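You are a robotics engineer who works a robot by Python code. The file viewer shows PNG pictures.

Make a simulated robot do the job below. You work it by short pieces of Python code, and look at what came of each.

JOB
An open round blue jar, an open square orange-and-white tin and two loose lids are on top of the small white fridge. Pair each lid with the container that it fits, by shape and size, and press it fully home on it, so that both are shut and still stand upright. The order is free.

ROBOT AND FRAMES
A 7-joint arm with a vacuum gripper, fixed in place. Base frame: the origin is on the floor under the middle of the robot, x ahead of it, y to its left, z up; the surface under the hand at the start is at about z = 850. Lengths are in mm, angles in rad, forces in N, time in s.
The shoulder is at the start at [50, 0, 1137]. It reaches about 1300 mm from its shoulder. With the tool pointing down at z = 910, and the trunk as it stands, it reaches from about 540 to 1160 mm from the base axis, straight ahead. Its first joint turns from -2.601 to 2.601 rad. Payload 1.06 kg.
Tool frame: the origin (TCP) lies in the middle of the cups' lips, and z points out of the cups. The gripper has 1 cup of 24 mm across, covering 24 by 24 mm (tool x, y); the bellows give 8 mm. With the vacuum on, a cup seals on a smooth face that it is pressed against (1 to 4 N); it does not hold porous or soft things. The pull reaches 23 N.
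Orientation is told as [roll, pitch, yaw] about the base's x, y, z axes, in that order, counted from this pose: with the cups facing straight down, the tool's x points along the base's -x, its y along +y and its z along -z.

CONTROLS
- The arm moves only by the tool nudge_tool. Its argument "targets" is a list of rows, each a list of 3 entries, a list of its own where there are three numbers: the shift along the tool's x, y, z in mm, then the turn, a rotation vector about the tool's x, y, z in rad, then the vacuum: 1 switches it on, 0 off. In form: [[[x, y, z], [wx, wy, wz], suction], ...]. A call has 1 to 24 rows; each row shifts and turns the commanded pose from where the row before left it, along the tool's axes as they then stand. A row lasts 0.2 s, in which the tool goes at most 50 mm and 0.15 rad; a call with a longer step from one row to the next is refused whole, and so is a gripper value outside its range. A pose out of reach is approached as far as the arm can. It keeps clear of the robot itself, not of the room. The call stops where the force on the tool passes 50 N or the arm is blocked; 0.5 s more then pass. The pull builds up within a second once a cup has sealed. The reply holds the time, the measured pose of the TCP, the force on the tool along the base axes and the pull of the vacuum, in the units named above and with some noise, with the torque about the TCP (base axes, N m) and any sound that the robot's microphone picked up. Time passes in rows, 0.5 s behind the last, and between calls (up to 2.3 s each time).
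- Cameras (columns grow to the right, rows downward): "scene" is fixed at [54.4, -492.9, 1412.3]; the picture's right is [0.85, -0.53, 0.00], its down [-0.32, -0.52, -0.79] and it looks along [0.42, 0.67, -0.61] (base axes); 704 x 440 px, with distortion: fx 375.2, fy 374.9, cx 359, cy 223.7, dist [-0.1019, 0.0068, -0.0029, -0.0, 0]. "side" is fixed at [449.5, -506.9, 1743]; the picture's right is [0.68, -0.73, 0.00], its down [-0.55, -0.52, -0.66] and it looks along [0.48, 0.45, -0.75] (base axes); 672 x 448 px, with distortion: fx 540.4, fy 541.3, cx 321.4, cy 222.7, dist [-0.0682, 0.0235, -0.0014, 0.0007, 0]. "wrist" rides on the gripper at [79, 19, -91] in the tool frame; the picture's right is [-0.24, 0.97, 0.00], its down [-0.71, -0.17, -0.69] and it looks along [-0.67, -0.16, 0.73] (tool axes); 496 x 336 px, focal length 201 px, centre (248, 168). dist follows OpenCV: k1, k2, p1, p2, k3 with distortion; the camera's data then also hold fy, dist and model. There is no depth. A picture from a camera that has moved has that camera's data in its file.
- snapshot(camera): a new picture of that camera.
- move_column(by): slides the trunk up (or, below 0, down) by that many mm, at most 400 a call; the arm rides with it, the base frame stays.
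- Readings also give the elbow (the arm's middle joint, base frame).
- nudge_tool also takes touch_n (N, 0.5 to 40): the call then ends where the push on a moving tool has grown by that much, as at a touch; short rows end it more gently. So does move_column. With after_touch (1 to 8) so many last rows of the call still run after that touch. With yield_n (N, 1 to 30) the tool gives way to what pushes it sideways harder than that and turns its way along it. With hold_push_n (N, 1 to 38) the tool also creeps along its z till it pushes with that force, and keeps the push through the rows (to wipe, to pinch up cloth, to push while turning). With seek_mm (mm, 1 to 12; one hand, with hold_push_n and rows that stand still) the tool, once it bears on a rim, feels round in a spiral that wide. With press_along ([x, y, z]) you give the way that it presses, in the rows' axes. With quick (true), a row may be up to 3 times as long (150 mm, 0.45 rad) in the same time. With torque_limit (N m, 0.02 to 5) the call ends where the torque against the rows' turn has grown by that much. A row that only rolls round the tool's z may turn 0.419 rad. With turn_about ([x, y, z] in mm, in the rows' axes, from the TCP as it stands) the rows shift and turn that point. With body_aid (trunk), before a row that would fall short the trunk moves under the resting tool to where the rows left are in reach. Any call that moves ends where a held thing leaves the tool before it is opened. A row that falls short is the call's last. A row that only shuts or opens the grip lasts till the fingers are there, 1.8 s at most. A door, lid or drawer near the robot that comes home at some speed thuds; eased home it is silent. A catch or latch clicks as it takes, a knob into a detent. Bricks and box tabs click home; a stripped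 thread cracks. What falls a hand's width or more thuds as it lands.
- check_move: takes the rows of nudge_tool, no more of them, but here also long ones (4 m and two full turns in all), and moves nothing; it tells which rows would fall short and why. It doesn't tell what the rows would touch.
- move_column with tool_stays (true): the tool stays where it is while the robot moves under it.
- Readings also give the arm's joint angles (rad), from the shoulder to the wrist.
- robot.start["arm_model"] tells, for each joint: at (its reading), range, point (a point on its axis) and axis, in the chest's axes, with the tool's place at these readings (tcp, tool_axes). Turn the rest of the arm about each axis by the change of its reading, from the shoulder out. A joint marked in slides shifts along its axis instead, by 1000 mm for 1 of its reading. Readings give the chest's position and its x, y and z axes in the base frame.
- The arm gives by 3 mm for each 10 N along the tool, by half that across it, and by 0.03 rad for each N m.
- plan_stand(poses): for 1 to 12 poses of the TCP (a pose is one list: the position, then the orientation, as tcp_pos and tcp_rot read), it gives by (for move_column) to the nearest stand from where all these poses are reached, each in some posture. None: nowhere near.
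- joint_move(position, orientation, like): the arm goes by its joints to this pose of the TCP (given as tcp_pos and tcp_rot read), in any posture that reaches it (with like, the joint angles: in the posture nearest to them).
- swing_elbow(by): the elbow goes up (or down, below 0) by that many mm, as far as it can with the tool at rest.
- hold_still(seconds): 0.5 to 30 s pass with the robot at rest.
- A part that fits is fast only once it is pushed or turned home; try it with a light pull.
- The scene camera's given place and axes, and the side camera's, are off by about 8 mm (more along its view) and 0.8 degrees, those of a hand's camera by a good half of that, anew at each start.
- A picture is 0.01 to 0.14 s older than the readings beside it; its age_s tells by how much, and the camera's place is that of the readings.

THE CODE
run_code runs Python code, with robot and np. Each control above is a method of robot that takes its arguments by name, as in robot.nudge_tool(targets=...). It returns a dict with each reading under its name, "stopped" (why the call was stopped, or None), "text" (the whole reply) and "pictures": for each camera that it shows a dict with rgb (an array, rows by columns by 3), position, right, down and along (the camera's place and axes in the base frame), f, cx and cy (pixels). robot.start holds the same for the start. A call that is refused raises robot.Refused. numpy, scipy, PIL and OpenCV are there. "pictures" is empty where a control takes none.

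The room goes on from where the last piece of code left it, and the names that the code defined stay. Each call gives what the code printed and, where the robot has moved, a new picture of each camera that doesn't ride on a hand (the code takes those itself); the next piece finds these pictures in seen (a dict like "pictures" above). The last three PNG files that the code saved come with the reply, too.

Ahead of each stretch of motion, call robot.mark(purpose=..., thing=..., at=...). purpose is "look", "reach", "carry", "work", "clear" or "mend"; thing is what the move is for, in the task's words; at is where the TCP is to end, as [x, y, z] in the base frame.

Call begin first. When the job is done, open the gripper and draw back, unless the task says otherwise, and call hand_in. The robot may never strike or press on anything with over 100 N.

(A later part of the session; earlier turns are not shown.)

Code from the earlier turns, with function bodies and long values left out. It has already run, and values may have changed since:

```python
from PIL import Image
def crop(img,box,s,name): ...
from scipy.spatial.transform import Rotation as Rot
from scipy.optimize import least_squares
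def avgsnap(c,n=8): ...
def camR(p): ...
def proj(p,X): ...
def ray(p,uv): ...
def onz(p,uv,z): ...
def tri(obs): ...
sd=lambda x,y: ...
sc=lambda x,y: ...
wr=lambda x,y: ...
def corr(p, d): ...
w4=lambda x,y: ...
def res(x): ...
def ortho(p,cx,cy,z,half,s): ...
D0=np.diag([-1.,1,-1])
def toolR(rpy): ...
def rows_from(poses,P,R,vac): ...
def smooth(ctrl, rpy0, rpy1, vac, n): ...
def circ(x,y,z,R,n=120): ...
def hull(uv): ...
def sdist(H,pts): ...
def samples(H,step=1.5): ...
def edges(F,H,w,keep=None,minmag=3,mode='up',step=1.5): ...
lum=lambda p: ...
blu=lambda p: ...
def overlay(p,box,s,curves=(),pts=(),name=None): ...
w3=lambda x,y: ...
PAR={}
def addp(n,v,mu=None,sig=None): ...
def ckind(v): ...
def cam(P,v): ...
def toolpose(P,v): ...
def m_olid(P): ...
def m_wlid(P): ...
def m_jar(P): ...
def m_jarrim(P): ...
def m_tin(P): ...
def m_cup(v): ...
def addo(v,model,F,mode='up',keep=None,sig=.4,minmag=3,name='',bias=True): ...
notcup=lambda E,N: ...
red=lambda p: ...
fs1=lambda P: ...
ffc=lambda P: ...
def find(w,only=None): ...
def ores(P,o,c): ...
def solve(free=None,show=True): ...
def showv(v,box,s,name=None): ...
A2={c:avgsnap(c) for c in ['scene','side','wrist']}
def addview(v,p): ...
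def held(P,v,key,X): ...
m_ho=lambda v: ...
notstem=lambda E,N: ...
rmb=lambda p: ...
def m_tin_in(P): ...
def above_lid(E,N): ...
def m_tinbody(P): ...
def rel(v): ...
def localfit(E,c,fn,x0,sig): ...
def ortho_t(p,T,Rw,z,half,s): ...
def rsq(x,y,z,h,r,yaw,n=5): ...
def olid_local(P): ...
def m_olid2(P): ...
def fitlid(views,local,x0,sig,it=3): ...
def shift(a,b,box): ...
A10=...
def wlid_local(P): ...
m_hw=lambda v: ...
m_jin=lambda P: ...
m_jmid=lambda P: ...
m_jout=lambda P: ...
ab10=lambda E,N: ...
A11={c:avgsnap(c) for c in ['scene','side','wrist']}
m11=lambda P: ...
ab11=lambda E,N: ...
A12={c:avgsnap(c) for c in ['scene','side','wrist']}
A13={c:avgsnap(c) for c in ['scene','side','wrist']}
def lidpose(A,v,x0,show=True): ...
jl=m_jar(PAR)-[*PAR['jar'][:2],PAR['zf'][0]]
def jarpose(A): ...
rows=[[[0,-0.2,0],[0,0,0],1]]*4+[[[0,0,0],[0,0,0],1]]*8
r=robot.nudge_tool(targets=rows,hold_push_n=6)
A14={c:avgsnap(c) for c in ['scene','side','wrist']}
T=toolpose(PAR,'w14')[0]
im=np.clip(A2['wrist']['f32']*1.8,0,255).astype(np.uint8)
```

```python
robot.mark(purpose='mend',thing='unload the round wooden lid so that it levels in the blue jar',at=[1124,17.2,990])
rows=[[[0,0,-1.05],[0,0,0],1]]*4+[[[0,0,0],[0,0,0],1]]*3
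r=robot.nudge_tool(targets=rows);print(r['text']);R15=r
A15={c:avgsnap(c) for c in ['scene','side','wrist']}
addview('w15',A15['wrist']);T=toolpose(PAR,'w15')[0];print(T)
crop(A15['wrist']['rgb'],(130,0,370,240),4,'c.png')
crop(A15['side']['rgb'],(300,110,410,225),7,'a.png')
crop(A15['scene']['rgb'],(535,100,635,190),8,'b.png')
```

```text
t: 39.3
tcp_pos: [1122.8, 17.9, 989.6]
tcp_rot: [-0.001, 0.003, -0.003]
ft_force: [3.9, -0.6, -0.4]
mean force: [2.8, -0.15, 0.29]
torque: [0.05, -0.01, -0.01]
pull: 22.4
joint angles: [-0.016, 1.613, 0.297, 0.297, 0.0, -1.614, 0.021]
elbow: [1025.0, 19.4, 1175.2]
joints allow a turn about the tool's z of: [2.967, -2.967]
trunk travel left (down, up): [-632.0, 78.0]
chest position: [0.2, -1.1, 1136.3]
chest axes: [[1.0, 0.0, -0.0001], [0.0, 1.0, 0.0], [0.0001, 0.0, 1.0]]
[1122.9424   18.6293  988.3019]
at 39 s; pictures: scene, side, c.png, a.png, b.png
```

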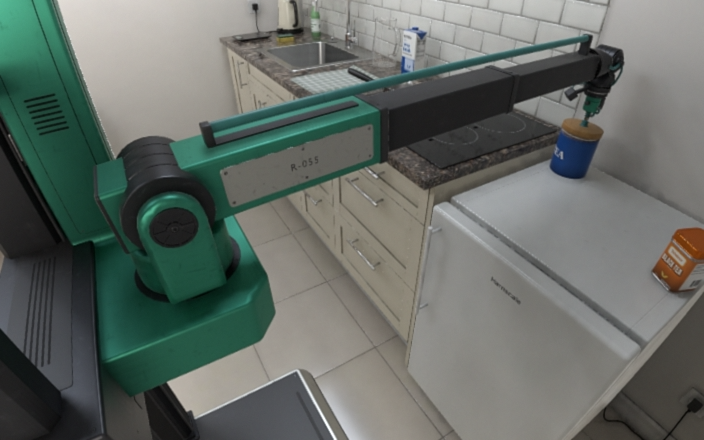

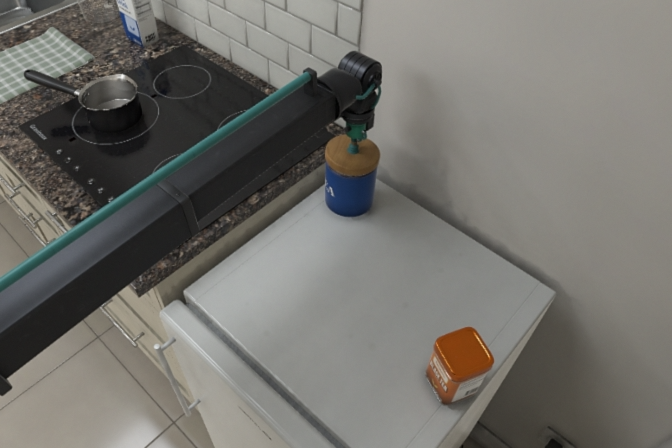

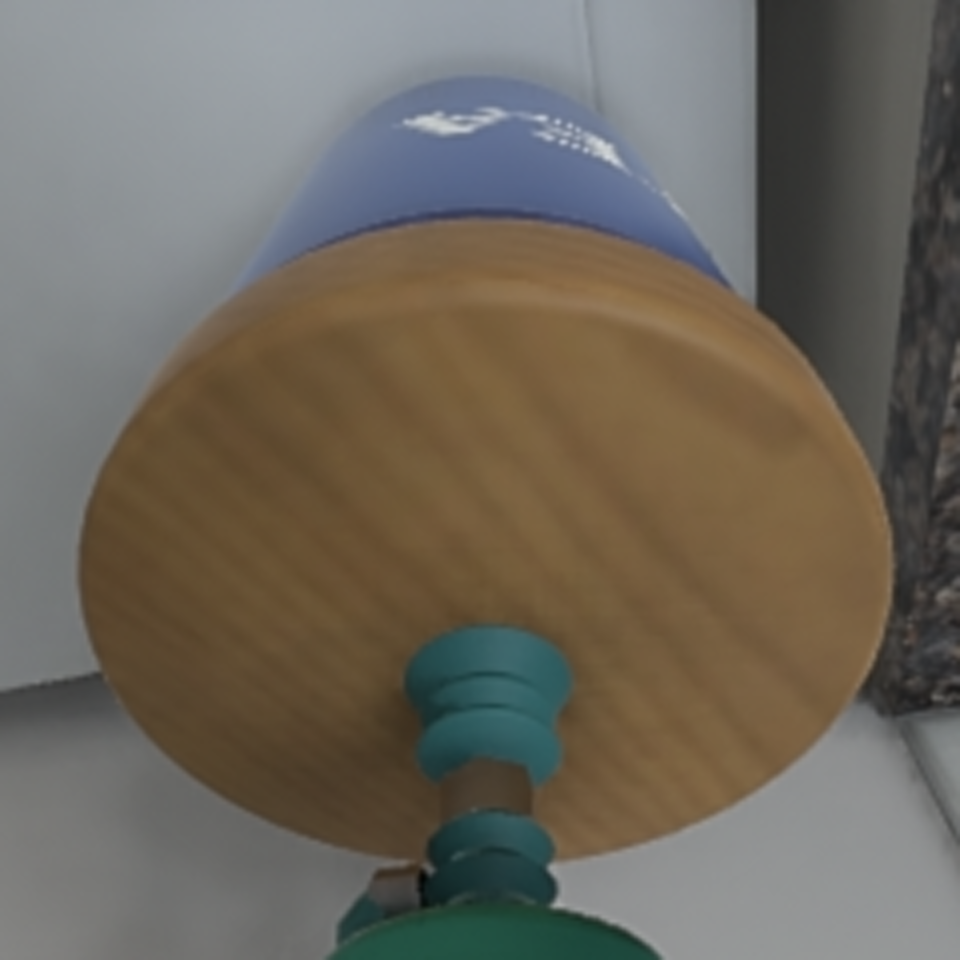

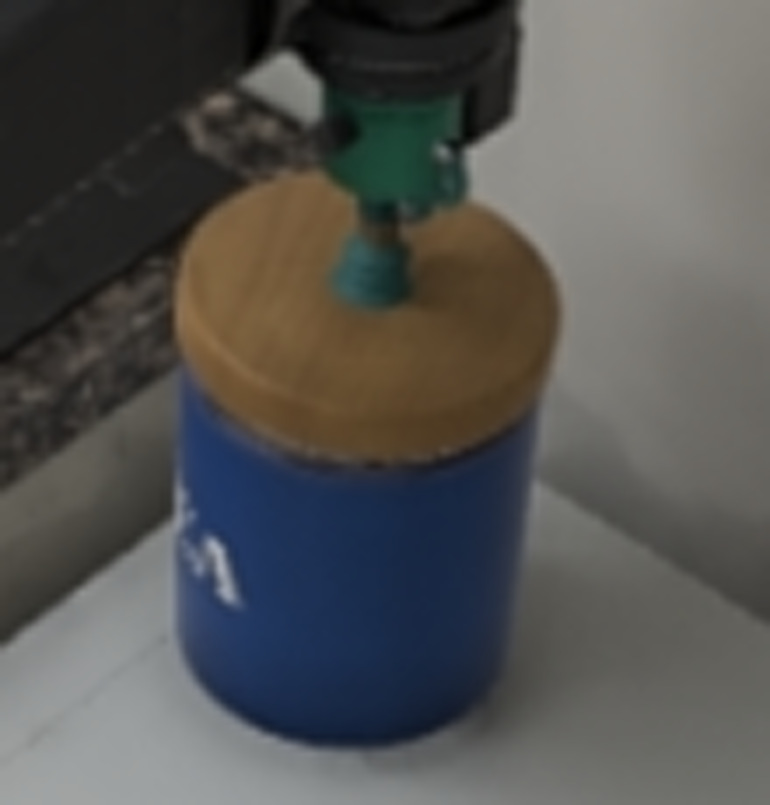

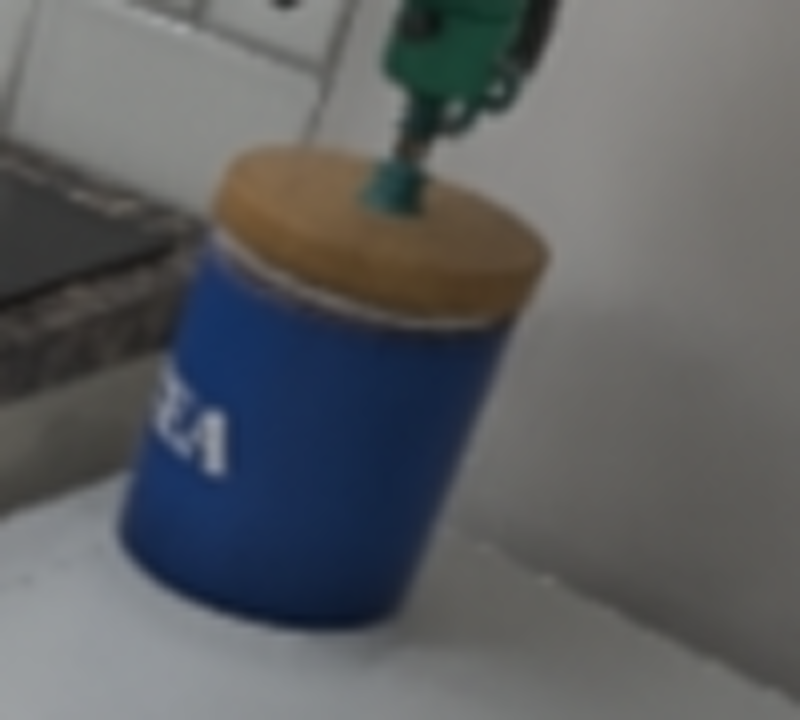

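```python
x15=lidpose(A15,'w15',[1122,17.5,995,.02,.07,0])
for A in(A15,):
    print(jarpose(A))
    print('   ',shift(A10['scene'],A['scene'],(553,147,567,162))[1],shift(A10['scene'],A['scene'],(548,164,590,181))[1],shift(A10['side'],A['side'],(325,183,338,199))[1],shift(A10['side'],A['side'],(323,200,378,219))[1])
def joint(A,v,x0,show=False):
    # lid pose, jar place and the reading error of the wrist camera, from one set of pictures
    cw0=cam(PAR,v);cs=cam(PAR,'side');cc=cam(PAR,'scene');wl=wlid_local(PAR)
    jo=m_jout(PAR)-[*PAR['jar'][:2],PAR['zf'][0]]
    x0=np.r_[x0,PAR['jar'][:2],0,0,0,0,0];sig=np.array([4,4,4,.1,.1,4,4,.003,.003,.8,.8,.8])
    def cw(x): q=dict(cw0);q['position']=cw0['position']+x[9:12];return q
    lid=lambda x:x[:3]+wl@Rot.from_euler('xy',x[3:5]).as_matrix().T
    jf=lambda L:(lambda x:np.r_[x[5:7],PAR['zf']]+L@Rot.from_euler('xy',x[7:9]).as_matrix().T)
    x=x0.copy()
    for it in range(4):
        Hl=hull(proj(cw(x),lid(x)));out=lambda E,N:sdist(Hl,E)>1.5
        O=[(cw,lid,blu(A['wrist']),lambda E,N:notstem(E,N)&((E[:,0]<185)|(E[:,1]>185))&~((E[:,1]>205)&(E[:,0]>212)&(E[:,0]<275)),3,.3),
          (cw,lid,-red(A['wrist']),lambda E,N:((E[:,0]>322)&(E[:,1]<150))|((E[:,0]>200)&(E[:,0]<305)&(E[:,1]<100)),3,.3),
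          (lambda x:cs,lid,blu(A['side']),lambda E,N:((E[:,0]>370)&(E[:,1]<166)),1.3,.2),
          (lambda x:cs,lid,-red(A['side']),lambda E,N:((E[:,0]<329)&(E[:,1]<158)),1.3,.25),
          (lambda x:cc,lid,blu(A['scene']),lambda E,N:(N[:,1]<.5)&(abs(E[:,0]-585)>5)&~((E[:,0]<565)&(E[:,1]>125)),1.3,.2),
          (lambda x:cs,jf(jl),red(A['side']),lambda E,N:(E[:,1]>196)|((E[:,0]>370)&(E[:,1]>171)),1.3,.4),
          (lambda x:cc,jf(jl),red(A['scene']),lambda E,N:(E[:,1]>161)|((E[:,0]>585)&(E[:,1]>143)),1.3,.4),
          (cw,jf(jl),red(A['wrist']),lambda E,N:out(E,N)&(E[:,1]>28),2,.7),
          (cw,jf(jo),lum(A['wrist']),out,3.5,.3)]
        Es=[edges(F,hull(proj(c(x),m(x))),w,kp,3,'up') for c,m,F,kp,w,sg in O]
        f=lambda y:np.concatenate([sdist(hull(proj(o[0](y),o[1](y))),E)/o[5] for o,E in zip(O,Es) if len(E)]+[(y-x0)/sig])
        x=least_squares(f,x,loss='soft_l1',x_scale=sig).x
    plug=x[:3]+Rot.from_euler('xy',x[3:5]).apply([0,0,-26.6]);top=jf(np.array([[0,0,123.5]]))(x)[0]
    print(v,'lid',x[:5],'jartop',top.round(2),'tilt',x[7:9],'plug-top',(plug-top).round(2),'TCP',(toolpose(PAR,v)[0]+x[9:]).round(2),len(Es[-1]))
    if show: overlay(A['wrist'],(130,0,370,240),5,[hull(proj(cw(x),m(x))) for m in(lid,jf(jo),jf(jl))],[Es[i] for i in(0,1,7,8)],name='c.png')
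    return x
joint(A11,'w11',[1121.5,18,998,0,0]);joint(A12,'w12',[1122.1,17.8,995.7,.027,.095]);joint(A13,'w13',[1123.5,17.5,993.6,.03,.1]);joint(A14,'w14',[1122.1,17.6,995.6,.03,.097]);joint(A15,'w15',x15[:5],True);
```

```text
w15 wrist [1120.6098   18.6754  996.1058    0.0193    0.0713    0.0001] [162, 126] plug [1118.7225   19.186   969.6781]
w15 fixed [1122.4264   17.875   995.2618    0.0198    0.0798   -0.    ] [20, 13, 31] plug [1120.3143   18.3986  968.8513]
w15 all [1120.6193   18.6663  996.0674    0.0189    0.0705    0.0002] [162, 126, 17, 13, 30] plug [1118.7523   19.1658  969.638 ]
(array([1119.4186,   17.0791,  849.3915,   -0.0036,    0.0095,    0.    ]), array([1120.5967,   17.5231,  972.8851]))
    [-0.324   0.0938] [-0.2561  0.1345] [-0.5031  0.3638] [-0.4327  0.3515]
w11 lid [1121.1246   17.7266  998.0044   -0.0013    0.0022] jartop [1121.55   17.65  972.87] tilt [-0.0038 -0.0003] plug-top [-0.49  0.04 -1.46] TCP [1122.18   18.04  997.8 ] 0
w12 lid [1122.3109   17.4462  994.3656    0.0271    0.0945] jartop [1120.31   17.85  972.86] tilt [-0.0034 -0.0113] plug-top [-0.51  0.32 -4.97] TCP [1124.42   17.5   984.94] 63
w13 lid [1123.0839   17.0647  994.0978    0.0298    0.1017] jartop [1120.9    17.54  972.87] tilt [-0.0012 -0.0043] plug-top [-0.51  0.32 -5.22] TCP [1125.39   17.1   984.7 ] 70
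w14 lid [1122.4078   17.1298  994.3243    0.0309    0.0969] jartop [1120.28   17.76  972.87] tilt [-0.0028 -0.0079] plug-top [-0.44  0.2  -5.  ] TCP [1124.72   17.12  985.73] 69
w15 lid [1121.3754   17.2696  995.4828    0.0193    0.0714] jartop [1119.75   17.64  972.87] tilt [-0.003  -0.0054] plug-top [-0.27  0.14 -3.91] TCP [1123.7    17.22  987.68] 58
at 39 s; pictures: c.png
```

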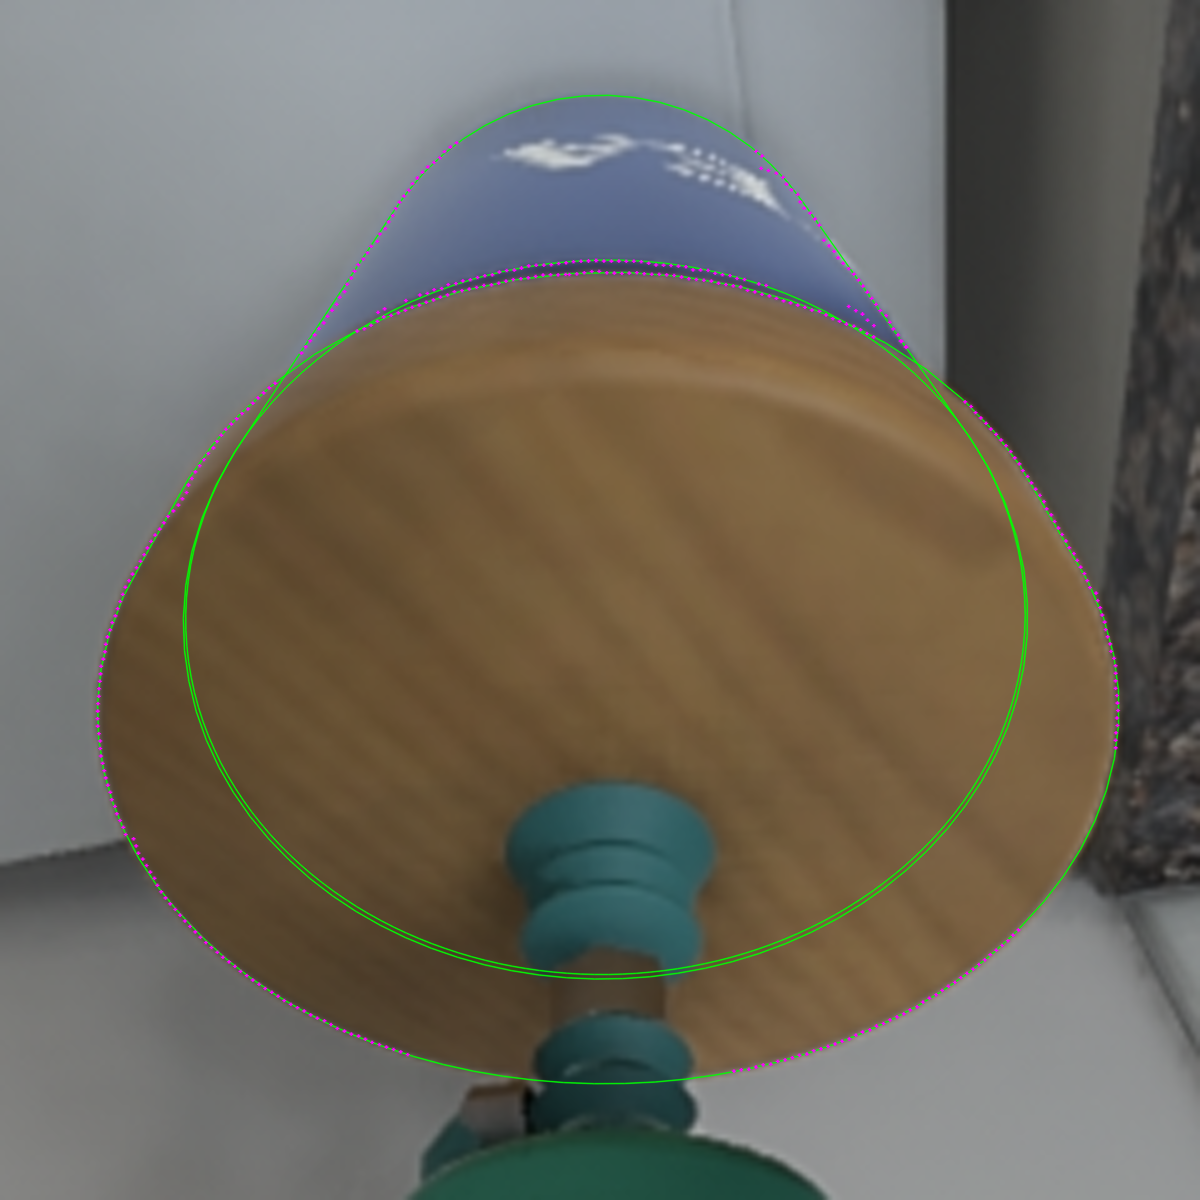

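```python
piv=np.array([1119.8,17.7,972.9]);Tc=np.array([1123.7,17.2,987.7])
rv=np.array([-0.020,-0.073,0])
ps=[]
for a in (1-np.cos(np.pi*np.arange(1,8)/7))/2:
    Q=Rot.from_rotvec(rv*a).as_matrix()
    ps.append((piv+Q@(Tc-piv)+np.array([0.9,0,0])*min(1,3*a),Q@D0))
rows=rows_from(ps,Tc,D0,1)+[[[0,0,0],[0,0,0],1]]*3
robot.mark(purpose='mend',thing='level the round wooden lid in the blue jar',at=[float(v) for v in ps[-1][0]])
r=robot.nudge_tool(targets=rows);print(r['text']);R16=r
A16={c:avgsnap(c) for c in ['scene','side','wrist']}
addview('w16',A16['wrist']);T=toolpose(PAR,'w16')[0];print(T)
x16=lidpose(A16,'w16',[T[0]-2.8,T[1]+.2,T[2]+7.7,0,0.01,0],False)
joint(A16,'w16',x16[:5],True)
crop(A16['side']['rgb'],(300,110,410,225),7,'a.png')
crop(A16['scene']['rgb'],(535,100,635,190),8,'b.png')
```

```text
t: 41.4
tcp_pos: [1123.7, 18.6, 991.6]
tcp_rot: [-0.019, -0.061, -0.003]
ft_force: [1.4, 0.0, 5.0]
mean force: [1.2, 0.12, 4.65]
torque: [0.1, 0.22, -0.07]
pull: 23.3
joint angles: [-0.021, 1.614, 0.291, 0.291, -0.019, -1.553, 0.024]
elbow: [1010.5, 19.9, 1179.6]
joints allow a turn about the tool's z of: [2.967, -2.967]
trunk travel left (down, up): [-632.0, 78.0]
chest position: [-0.3, -1.1, 1136.3]
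chest axes: [[1.0, 0.0, 0.0004], [0.0, 1.0, 0.0], [-0.0004, 0.0, 1.0]]
[1123.032    18.4825  990.7886]
w16 wrist [1120.1989   18.6972  997.7236    0.0085    0.0409   -0.0001] [159, 127] plug [1119.1161   18.9216  971.2467]
w16 fixed [1121.6724   18.1079  996.6341    0.0054    0.053    -0.    ] [20, 13, 31] plug [1120.2687   18.2518  970.1717]
w16 all [1120.2117   18.6919  997.6805    0.0079    0.0403   -0.    ] [159, 126, 19, 14, 31] plug [1119.1433   18.9011  971.2029]
w16 lid [1120.7411   17.5184  996.541     0.0086    0.0411] jartop [1119.78   17.35  972.87] tilt [ 0.0002 -0.0047] plug-top [-0.13  0.39 -2.9 ] TCP [1123.57   17.31  989.6 ] 66
at 41 s; pictures: scene, side, c.png, a.png, b.png
```

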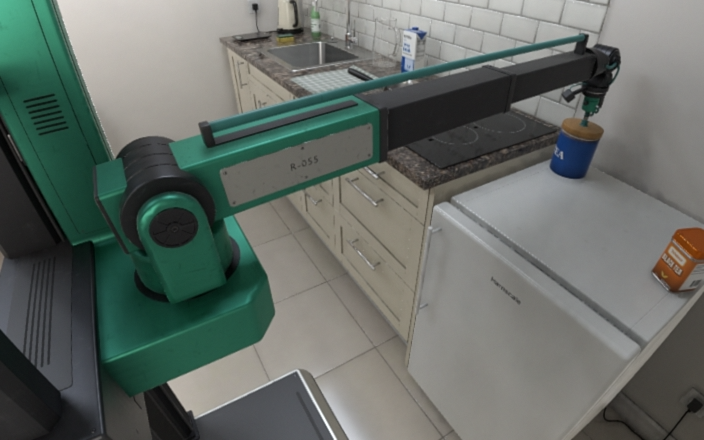

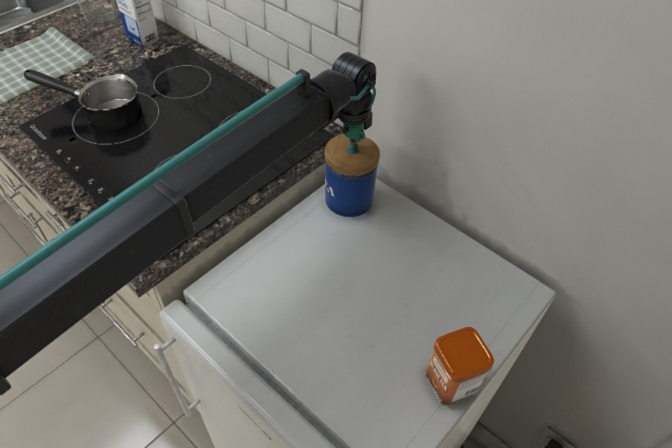

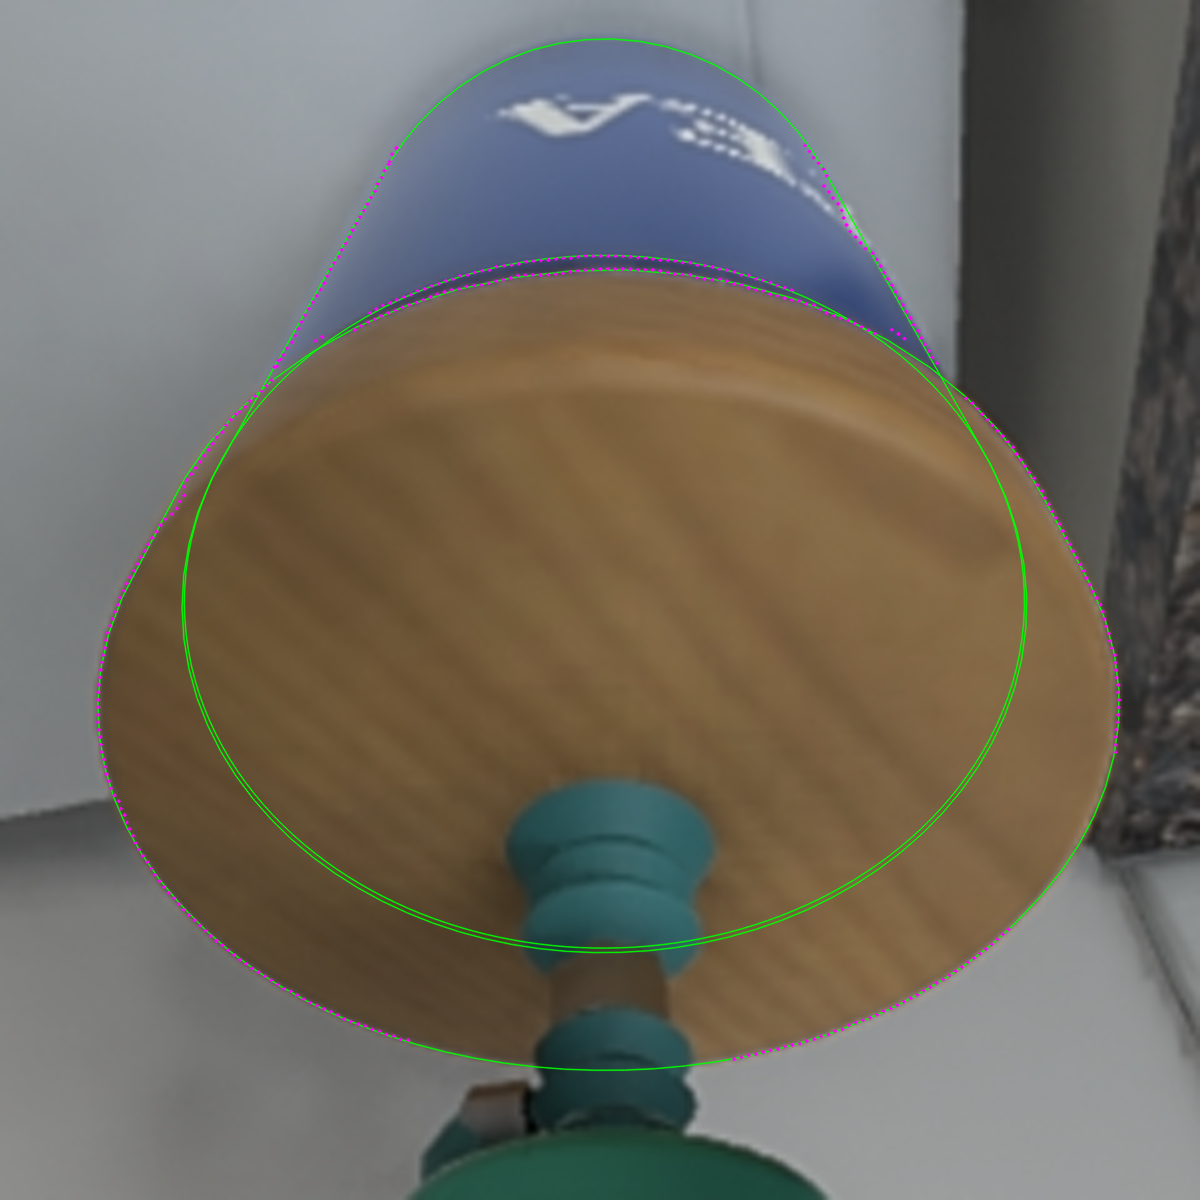

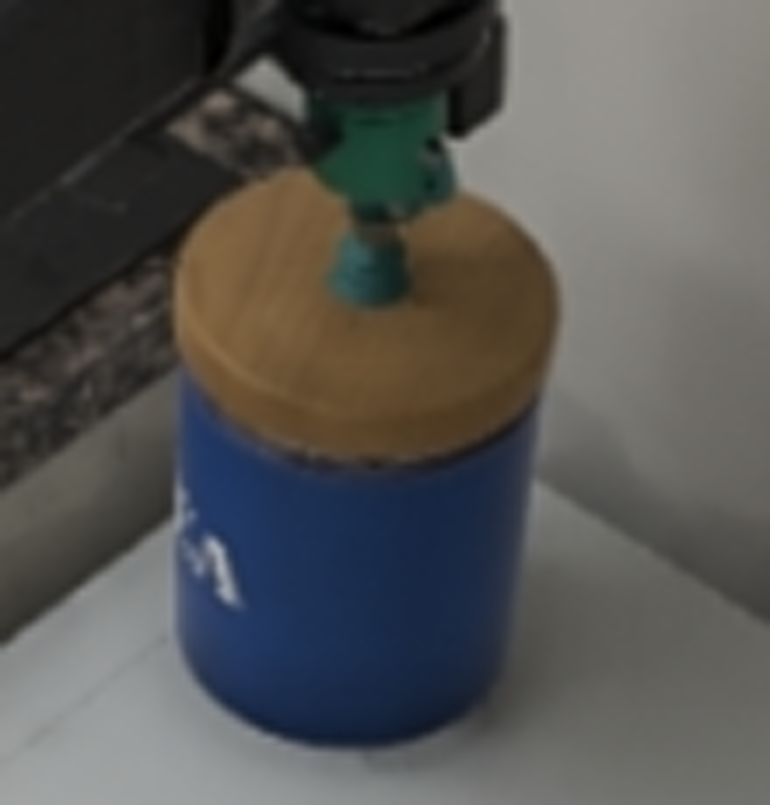

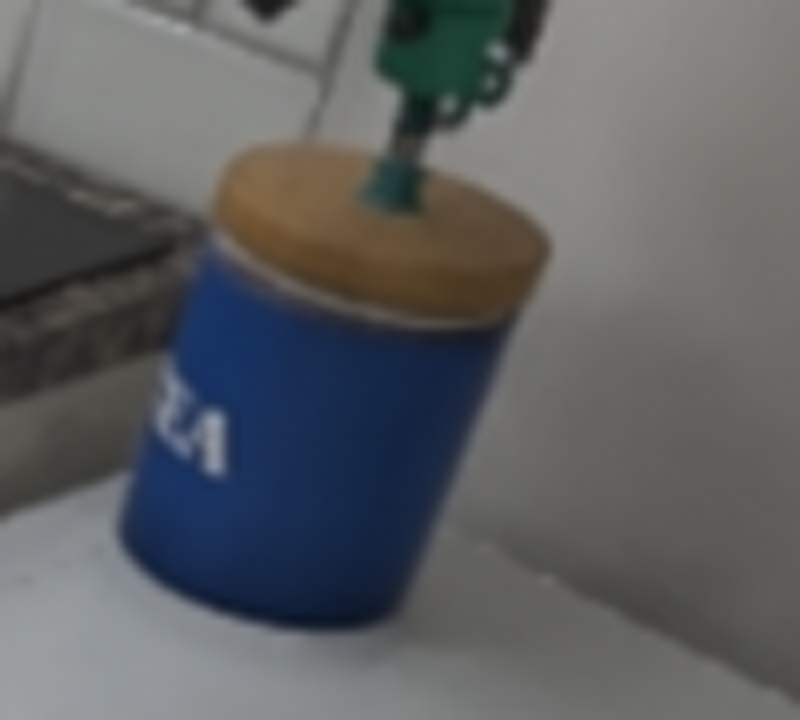

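```python
Rcmd=Rot.from_rotvec(rv).as_matrix()@D0
d=Rcmd.T@np.array([0.37,-0.22,0])
rows=[[[float(v) for v in d],[0,0,0],1]]*6+[[[0,0,0],[0,0,0],1]]*3
robot.mark(purpose='mend',thing='slide the round wooden lid off the rim into the blue jar',at=[1125.7,16,988])
r=robot.nudge_tool(targets=rows);print(r['text']);R17=r
A17={c:avgsnap(c) for c in ['scene','side','wrist']}
addview('w17',A17['wrist']);T=toolpose(PAR,'w17')[0];print(T)
x17=lidpose(A17,'w17',[T[0]-2.8,T[1]+.2,T[2]+7.2,0,0.02,0],False)
joint(A17,'w17',x17[:5],True)
crop(A17['side']['rgb'],(300,110,410,225),7,'a.png')
crop(A17['scene']['rgb'],(535,100,635,190),8,'b.png')
```

```text
t: 43.3
tcp_pos: [1125.1, 18.2, 987.5]
tcp_rot: [-0.017, -0.071, 0.002]
ft_force: [-1.9, 0.1, -0.1]
mean force: [-1.06, 1.67, 0.74]
torque: [0.02, 0.1, -0.08]
pull: 23.3
joint angles: [-0.019, 1.613, 0.291, 0.291, -0.019, -1.543, 0.017]
elbow: [1011.5, 18.0, 1178.8]
joints allow a turn about the tool's z of: [2.967, -2.967]
trunk travel left (down, up): [-632.0, 78.0]
chest position: [-0.1, -0.9, 1136.3]
chest axes: [[1.0, 0.0002, 0.0002], [-0.0002, 1.0, -0.0002], [-0.0002, 0.0002, 1.0]]
[1125.9236   18.47    988.5401]
w17 wrist [1122.5238   18.6788  995.0559   -0.0034    0.0429    0.0002] [159, 127] plug [1121.3872   18.5896  968.5804]
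w17 fixed [1122.6553   17.7537  993.8107   -0.0055    0.0523    0.    ] [21, 12, 30] plug [1121.2695   17.6074  967.3473]
w17 all [1122.5328   18.6706  995.0235   -0.0037    0.0429    0.0002] [159, 127, 20, 12, 30] plug [1121.3971   18.5731  968.548 ]
w17 lid [1121.6799   17.1247  993.8303   -0.0033    0.043 ] jartop [1119.74   17.22  972.87] tilt [ 0.0012 -0.0067] plug-top [ 0.8  -0.19 -5.61] TCP [1125.08   16.92  987.31] 77
at 43 s; pictures: scene, side, c.png, a.png, b.png
```

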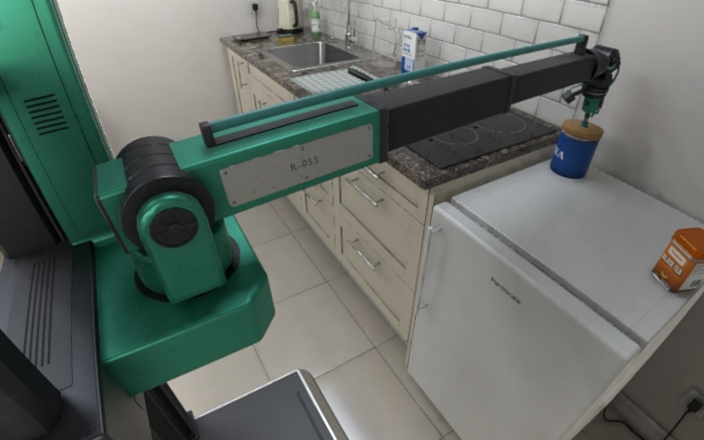

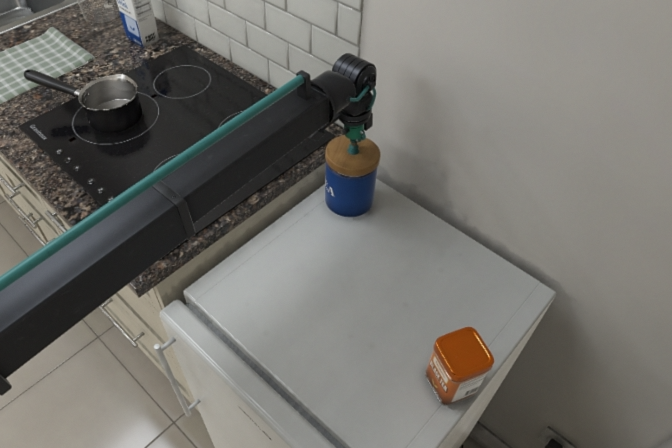

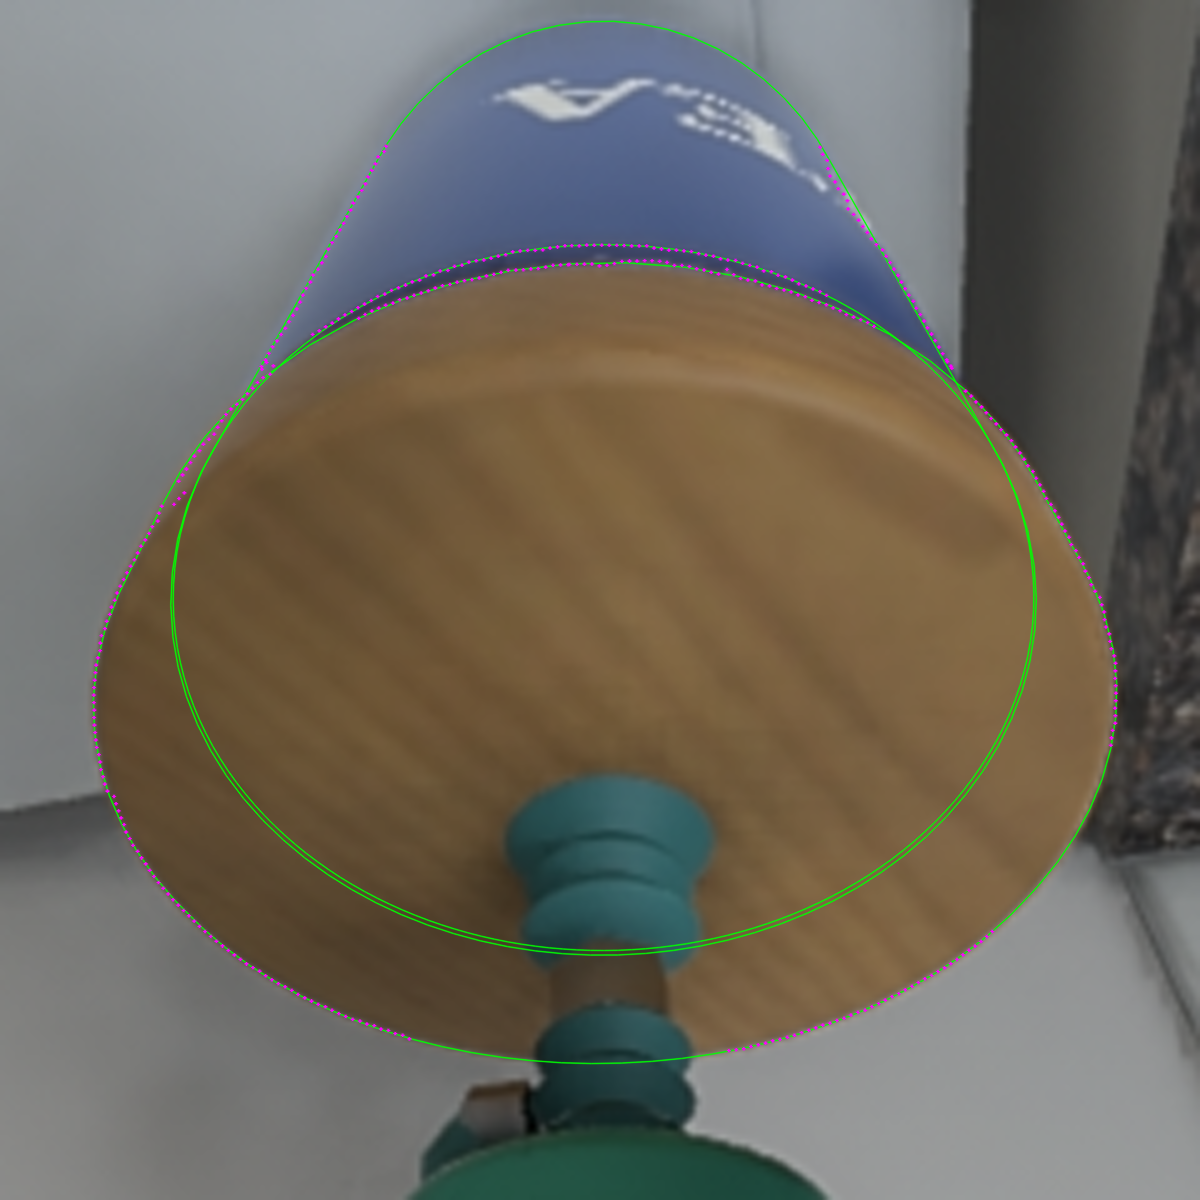

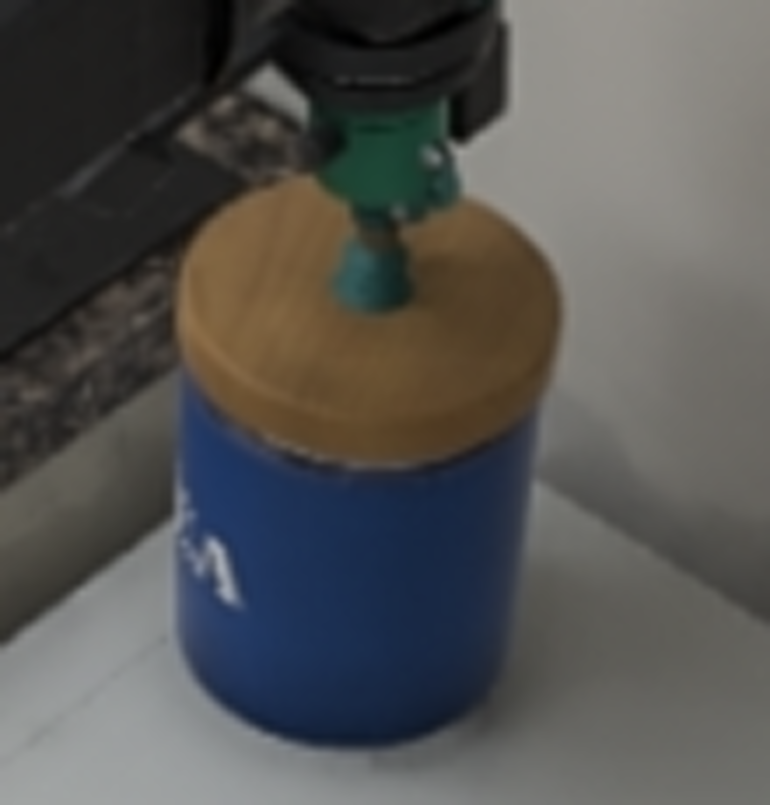

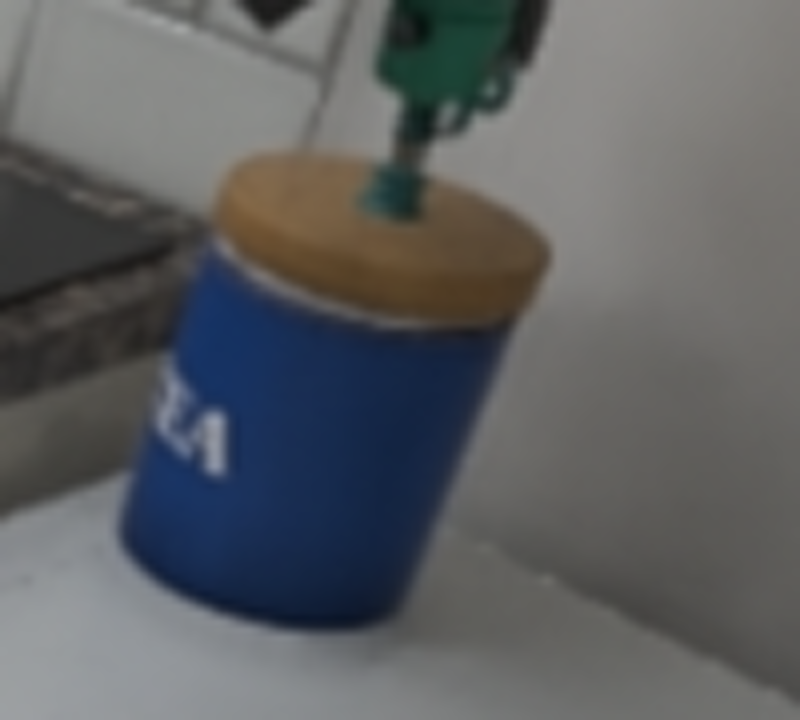

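```python
pa=[float(v) for v in Rcmd.T@np.array([0,0,-1.])]
robot.mark(purpose='work',thing='press the round wooden lid home on the blue jar',at=[1124,17,982])
r=robot.nudge_tool(targets=[[[0,0,0],[0,0,0],1]]*7,hold_push_n=10,press_along=pa);print(r['text']);R18=r
A18={c:avgsnap(c) for c in ['scene','side','wrist']}
addview('w18',A18['wrist']);T=toolpose(PAR,'w18')[0];print(T)
x18=lidpose(A18,'w18',[T[0]-3,T[1]+.2,T[2]+7.5,0,0.02,0],False)
joint(A18,'w18',x18[:5],True)
crop(A18['side']['rgb'],(300,110,410,225),7,'a.png')
crop(A18['scene']['rgb'],(535,100,635,190),8,'b.png')
```

```text
t: 44.9
tcp_pos: [1124.0, 18.3, 985.1]
tcp_rot: [-0.019, -0.082, 0.005]
ft_force: [-2.2, 1.3, 7.6]
mean force: [-2.61, 1.52, 5.19]
torque: [-0.03, -0.09, -0.01]
pull: 23.0
joint angles: [-0.019, 1.606, 0.29, 0.29, -0.019, -1.529, 0.017]
elbow: [1010.7, 19.7, 1171.2]
joints allow a turn about the tool's z of: [2.967, -2.967]
trunk travel left (down, up): [-632.0, 78.0]
chest position: [-2.4, 0.2, 1136.7]
chest axes: [[1.0, 0.0001, 0.0011], [-0.0001, 1.0, -0.0002], [-0.0011, 0.0002, 1.0]]
heard: snap
[1123.7872   18.1194  981.4049]
w18 wrist [1120.3714   18.3141  987.9715   -0.003     0.0089   -0.0003] [160, 128] plug [1120.1359   18.2359  961.4727]
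w18 fixed [1121.5034   17.9384  988.2375   -0.0012    0.0086    0.    ] [19, 11, 29] plug [1121.2744   17.9079  961.7385]
w18 all [1120.3753   18.3095  987.9602   -0.0032    0.0081   -0.0004] [160, 128, 19, 10, 31] plug [1120.1604   18.224   961.4612]
w18 lid [1120.5301   17.2749  988.7724   -0.003     0.0088] jartop [1119.9    17.44  972.87] tilt [-0.003  -0.0042] plug-top [  0.4   -0.25 -10.69] TCP [1123.95   17.08  982.21] 0
at 45 s; pictures: scene, side, c.png, a.png, b.png
```

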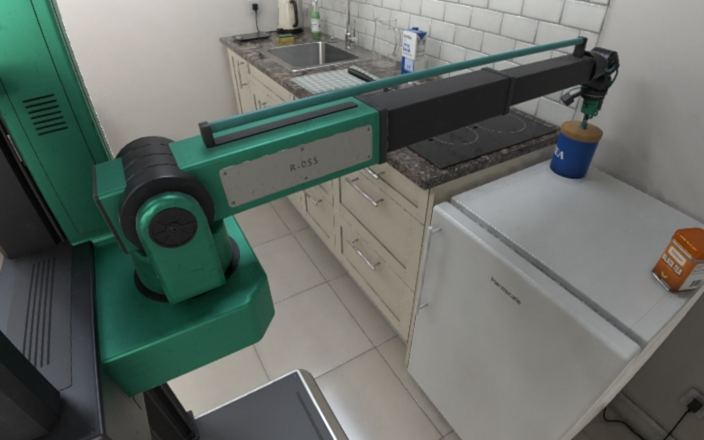

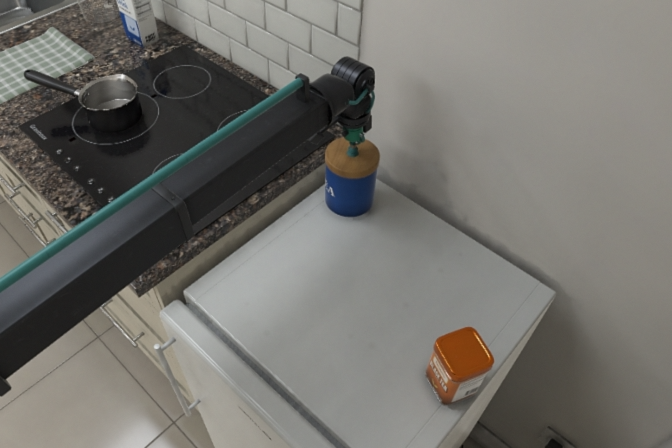

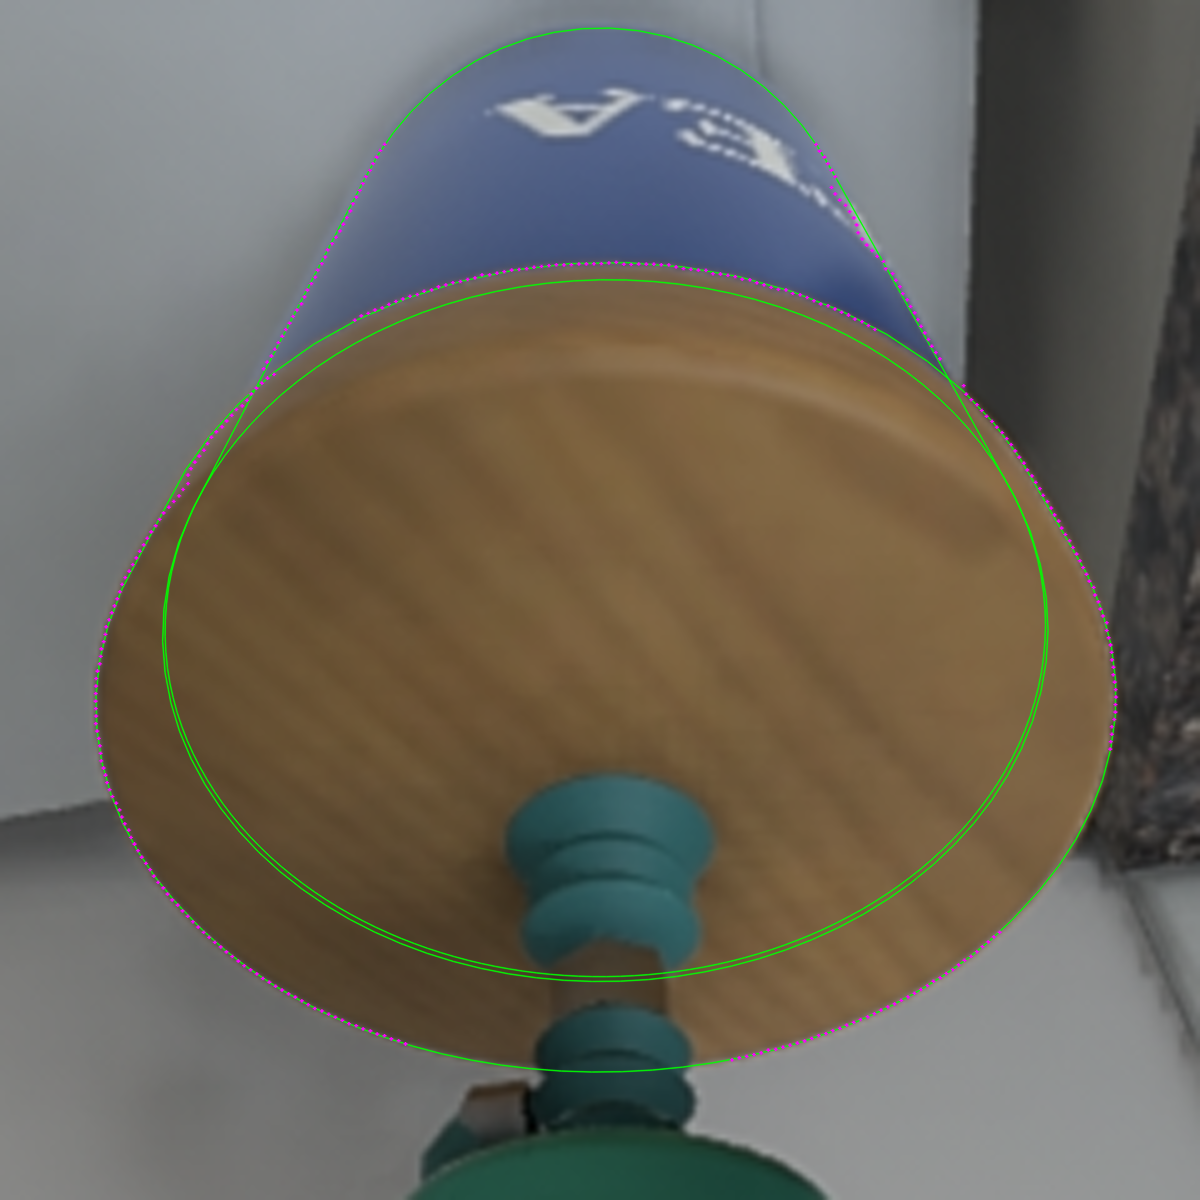

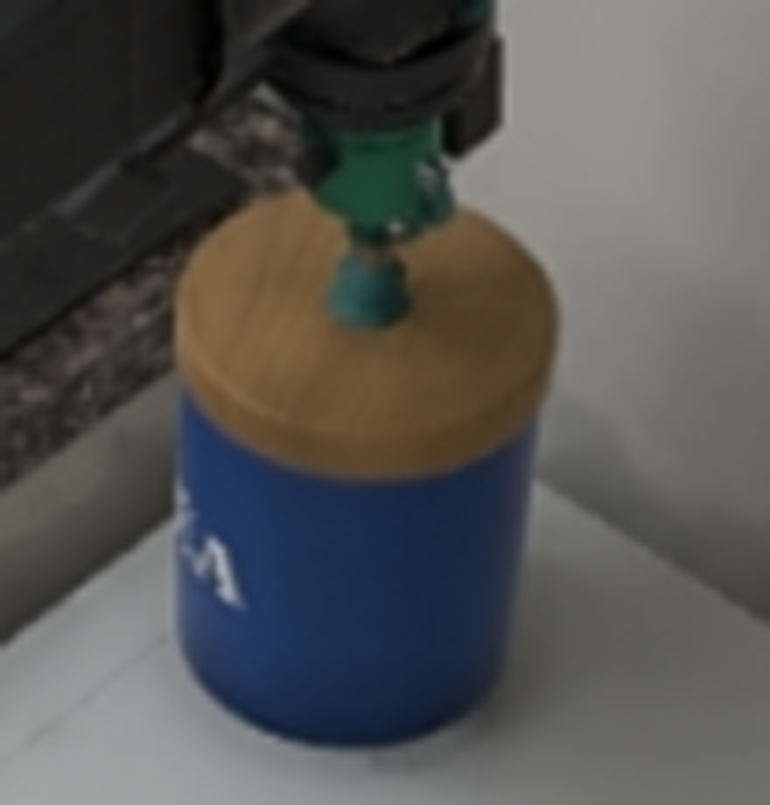

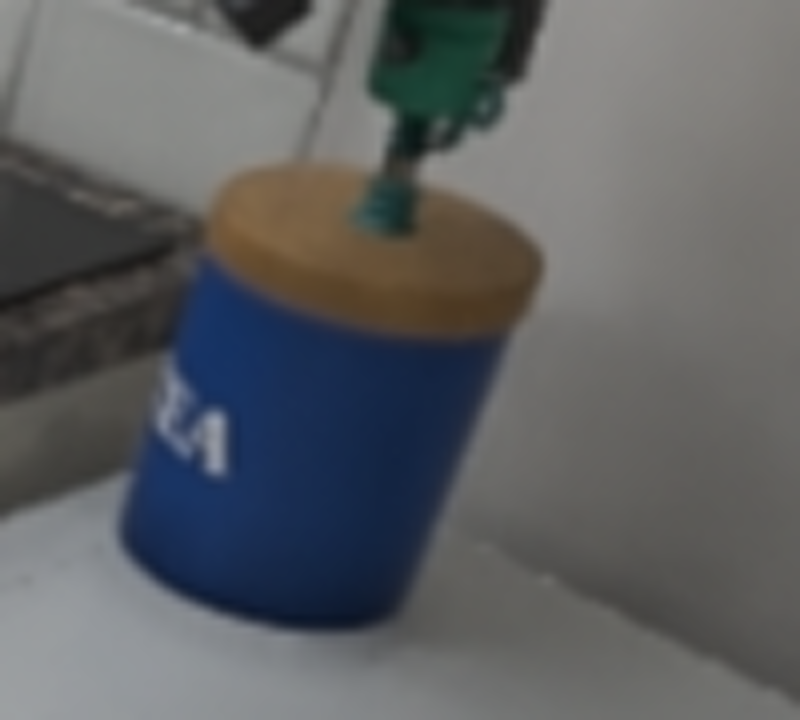

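```python
robot.mark(purpose='work',thing='press the round wooden lid home on the blue jar',at=[1124,17.4,981])
d=[float(v) for v in Rcmd.T@np.array([-0.2,0.2,0])]
r=robot.nudge_tool(targets=[[d,[0,0,0],1]]*2+[[[0,0,0],[0,0,0],1]]*4,hold_push_n=22,press_along=pa);print(r['text']);R19=r
A19={c:avgsnap(c) for c in ['scene','side','wrist']}
addview('w19',A19['wrist']);T=toolpose(PAR,'w19')[0];print(T)
x19=lidpose(A19,'w19',[T[0]-3,T[1]+.2,T[2]+7.5,0,0.0,0],False)
joint(A19,'w19',x19[:5],False)
robot.mark(purpose='work',thing='light pull on the round wooden lid',at=[1124,17.4,984])
# the arm gave about 0.55 mm per N in the presses so far
F=r['ft_force'][2];up=0.5*(F+3)
rows=[[[float(v) for v in Rcmd.T@np.array([0,0,up*k])],[0,0,0],1] for k in(.2,.3,.25,.15,.1,0,0,0)]
r=robot.nudge_tool(targets=rows);print(up,r['text']);R20=r
A20={c:avgsnap(c) for c in ['scene','side','wrist']}
addview('w20',A20['wrist']);T=toolpose(PAR,'w20')[0];print(T)
print('jar',shift(A19['scene'],A20['scene'],(548,150,590,181))[1],'lid',shift(A19['scene'],A20['scene'],(590,122,608,142))[1])
Image.fromarray(np.hstack([overlay(A['scene'],(540,100,615,190),8) for A in(A19,A20)])).save('b.png')
```

```text
t: 46.3
tcp_pos: [1123.7, 18.0, 981.6]
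tcp_rot: [-0.02, -0.081, 0.004]
ft_force: [1.6, 0.9, 20.9]
mean force: [0.05, 1.78, 18.74]
torque: [0.0, -0.04, -0.06]
pull: 22.9
joint angles: [-0.019, 1.604, 0.291, 0.291, -0.019, -1.524, 0.017]
elbow: [1009.1, 17.0, 1168.7]
joints allow a turn about the tool's z of: [2.967, -2.967]
trunk travel left (down, up): [-632.0, 78.0]
chest position: [-2.6, -0.7, 1136.2]
chest axes: [[1.0, 0.0, 0.0022], [0.0, 1.0, -0.0001], [-0.0022, 0.0001, 1.0]]
[1123.6458   17.6328  979.3414]
w19 wrist [1120.1726   17.8891  987.9844   -0.0039    0.0085   -0.0002] [166, 126] plug [1119.9471   17.785   961.4856]
w19 fixed [1121.5026   17.9963  988.3311   -0.0038    0.0097    0.    ] [19, 11, 30] plug [1121.245    17.8962  961.8325]
w19 all [1120.1774   17.8788  987.9633   -0.0041    0.0073   -0.0003] [166, 127, 19, 10, 31] plug [1119.9843   17.771   961.4642]
w19 lid [1120.5154   17.2952  988.7742   -0.0041    0.0082] jartop [1119.9    17.46  972.87] tilt [-0.0038 -0.0039] plug-top [  0.4   -0.27 -10.69] TCP [1123.99   17.04  980.14] 0
11.95 t: 48.0
tcp_pos: [1124.2, 17.1, 982.9]
tcp_rot: [-0.019, -0.075, 0.004]
ft_force: [-2.7, 0.7, 1.8]
mean force: [-2.56, 1.03, 1.1]
torque: [-0.02, -0.06, 0.03]
pull: 23.2
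joint angles: [-0.019, 1.606, 0.29, 0.29, -0.019, -1.531, 0.016]
elbow: [1008.5, 19.6, 1171.5]
joints allow a turn about the tool's z of: [2.967, -2.967]
trunk travel left (down, up): [-632.0, 78.0]
chest position: [-0.7, -0.2, 1136.8]
chest axes: [[1.0, 0.0, 0.0004], [0.0, 1.0, -0.0002], [-0.0004, 0.0002, 1.0]]
[1124.5268   18.5759  979.6249]
jar [ 0.0372 -0.0448] lid [ 0.0504 -0.0176]
at 48 s; pictures: scene, side, b.png
```

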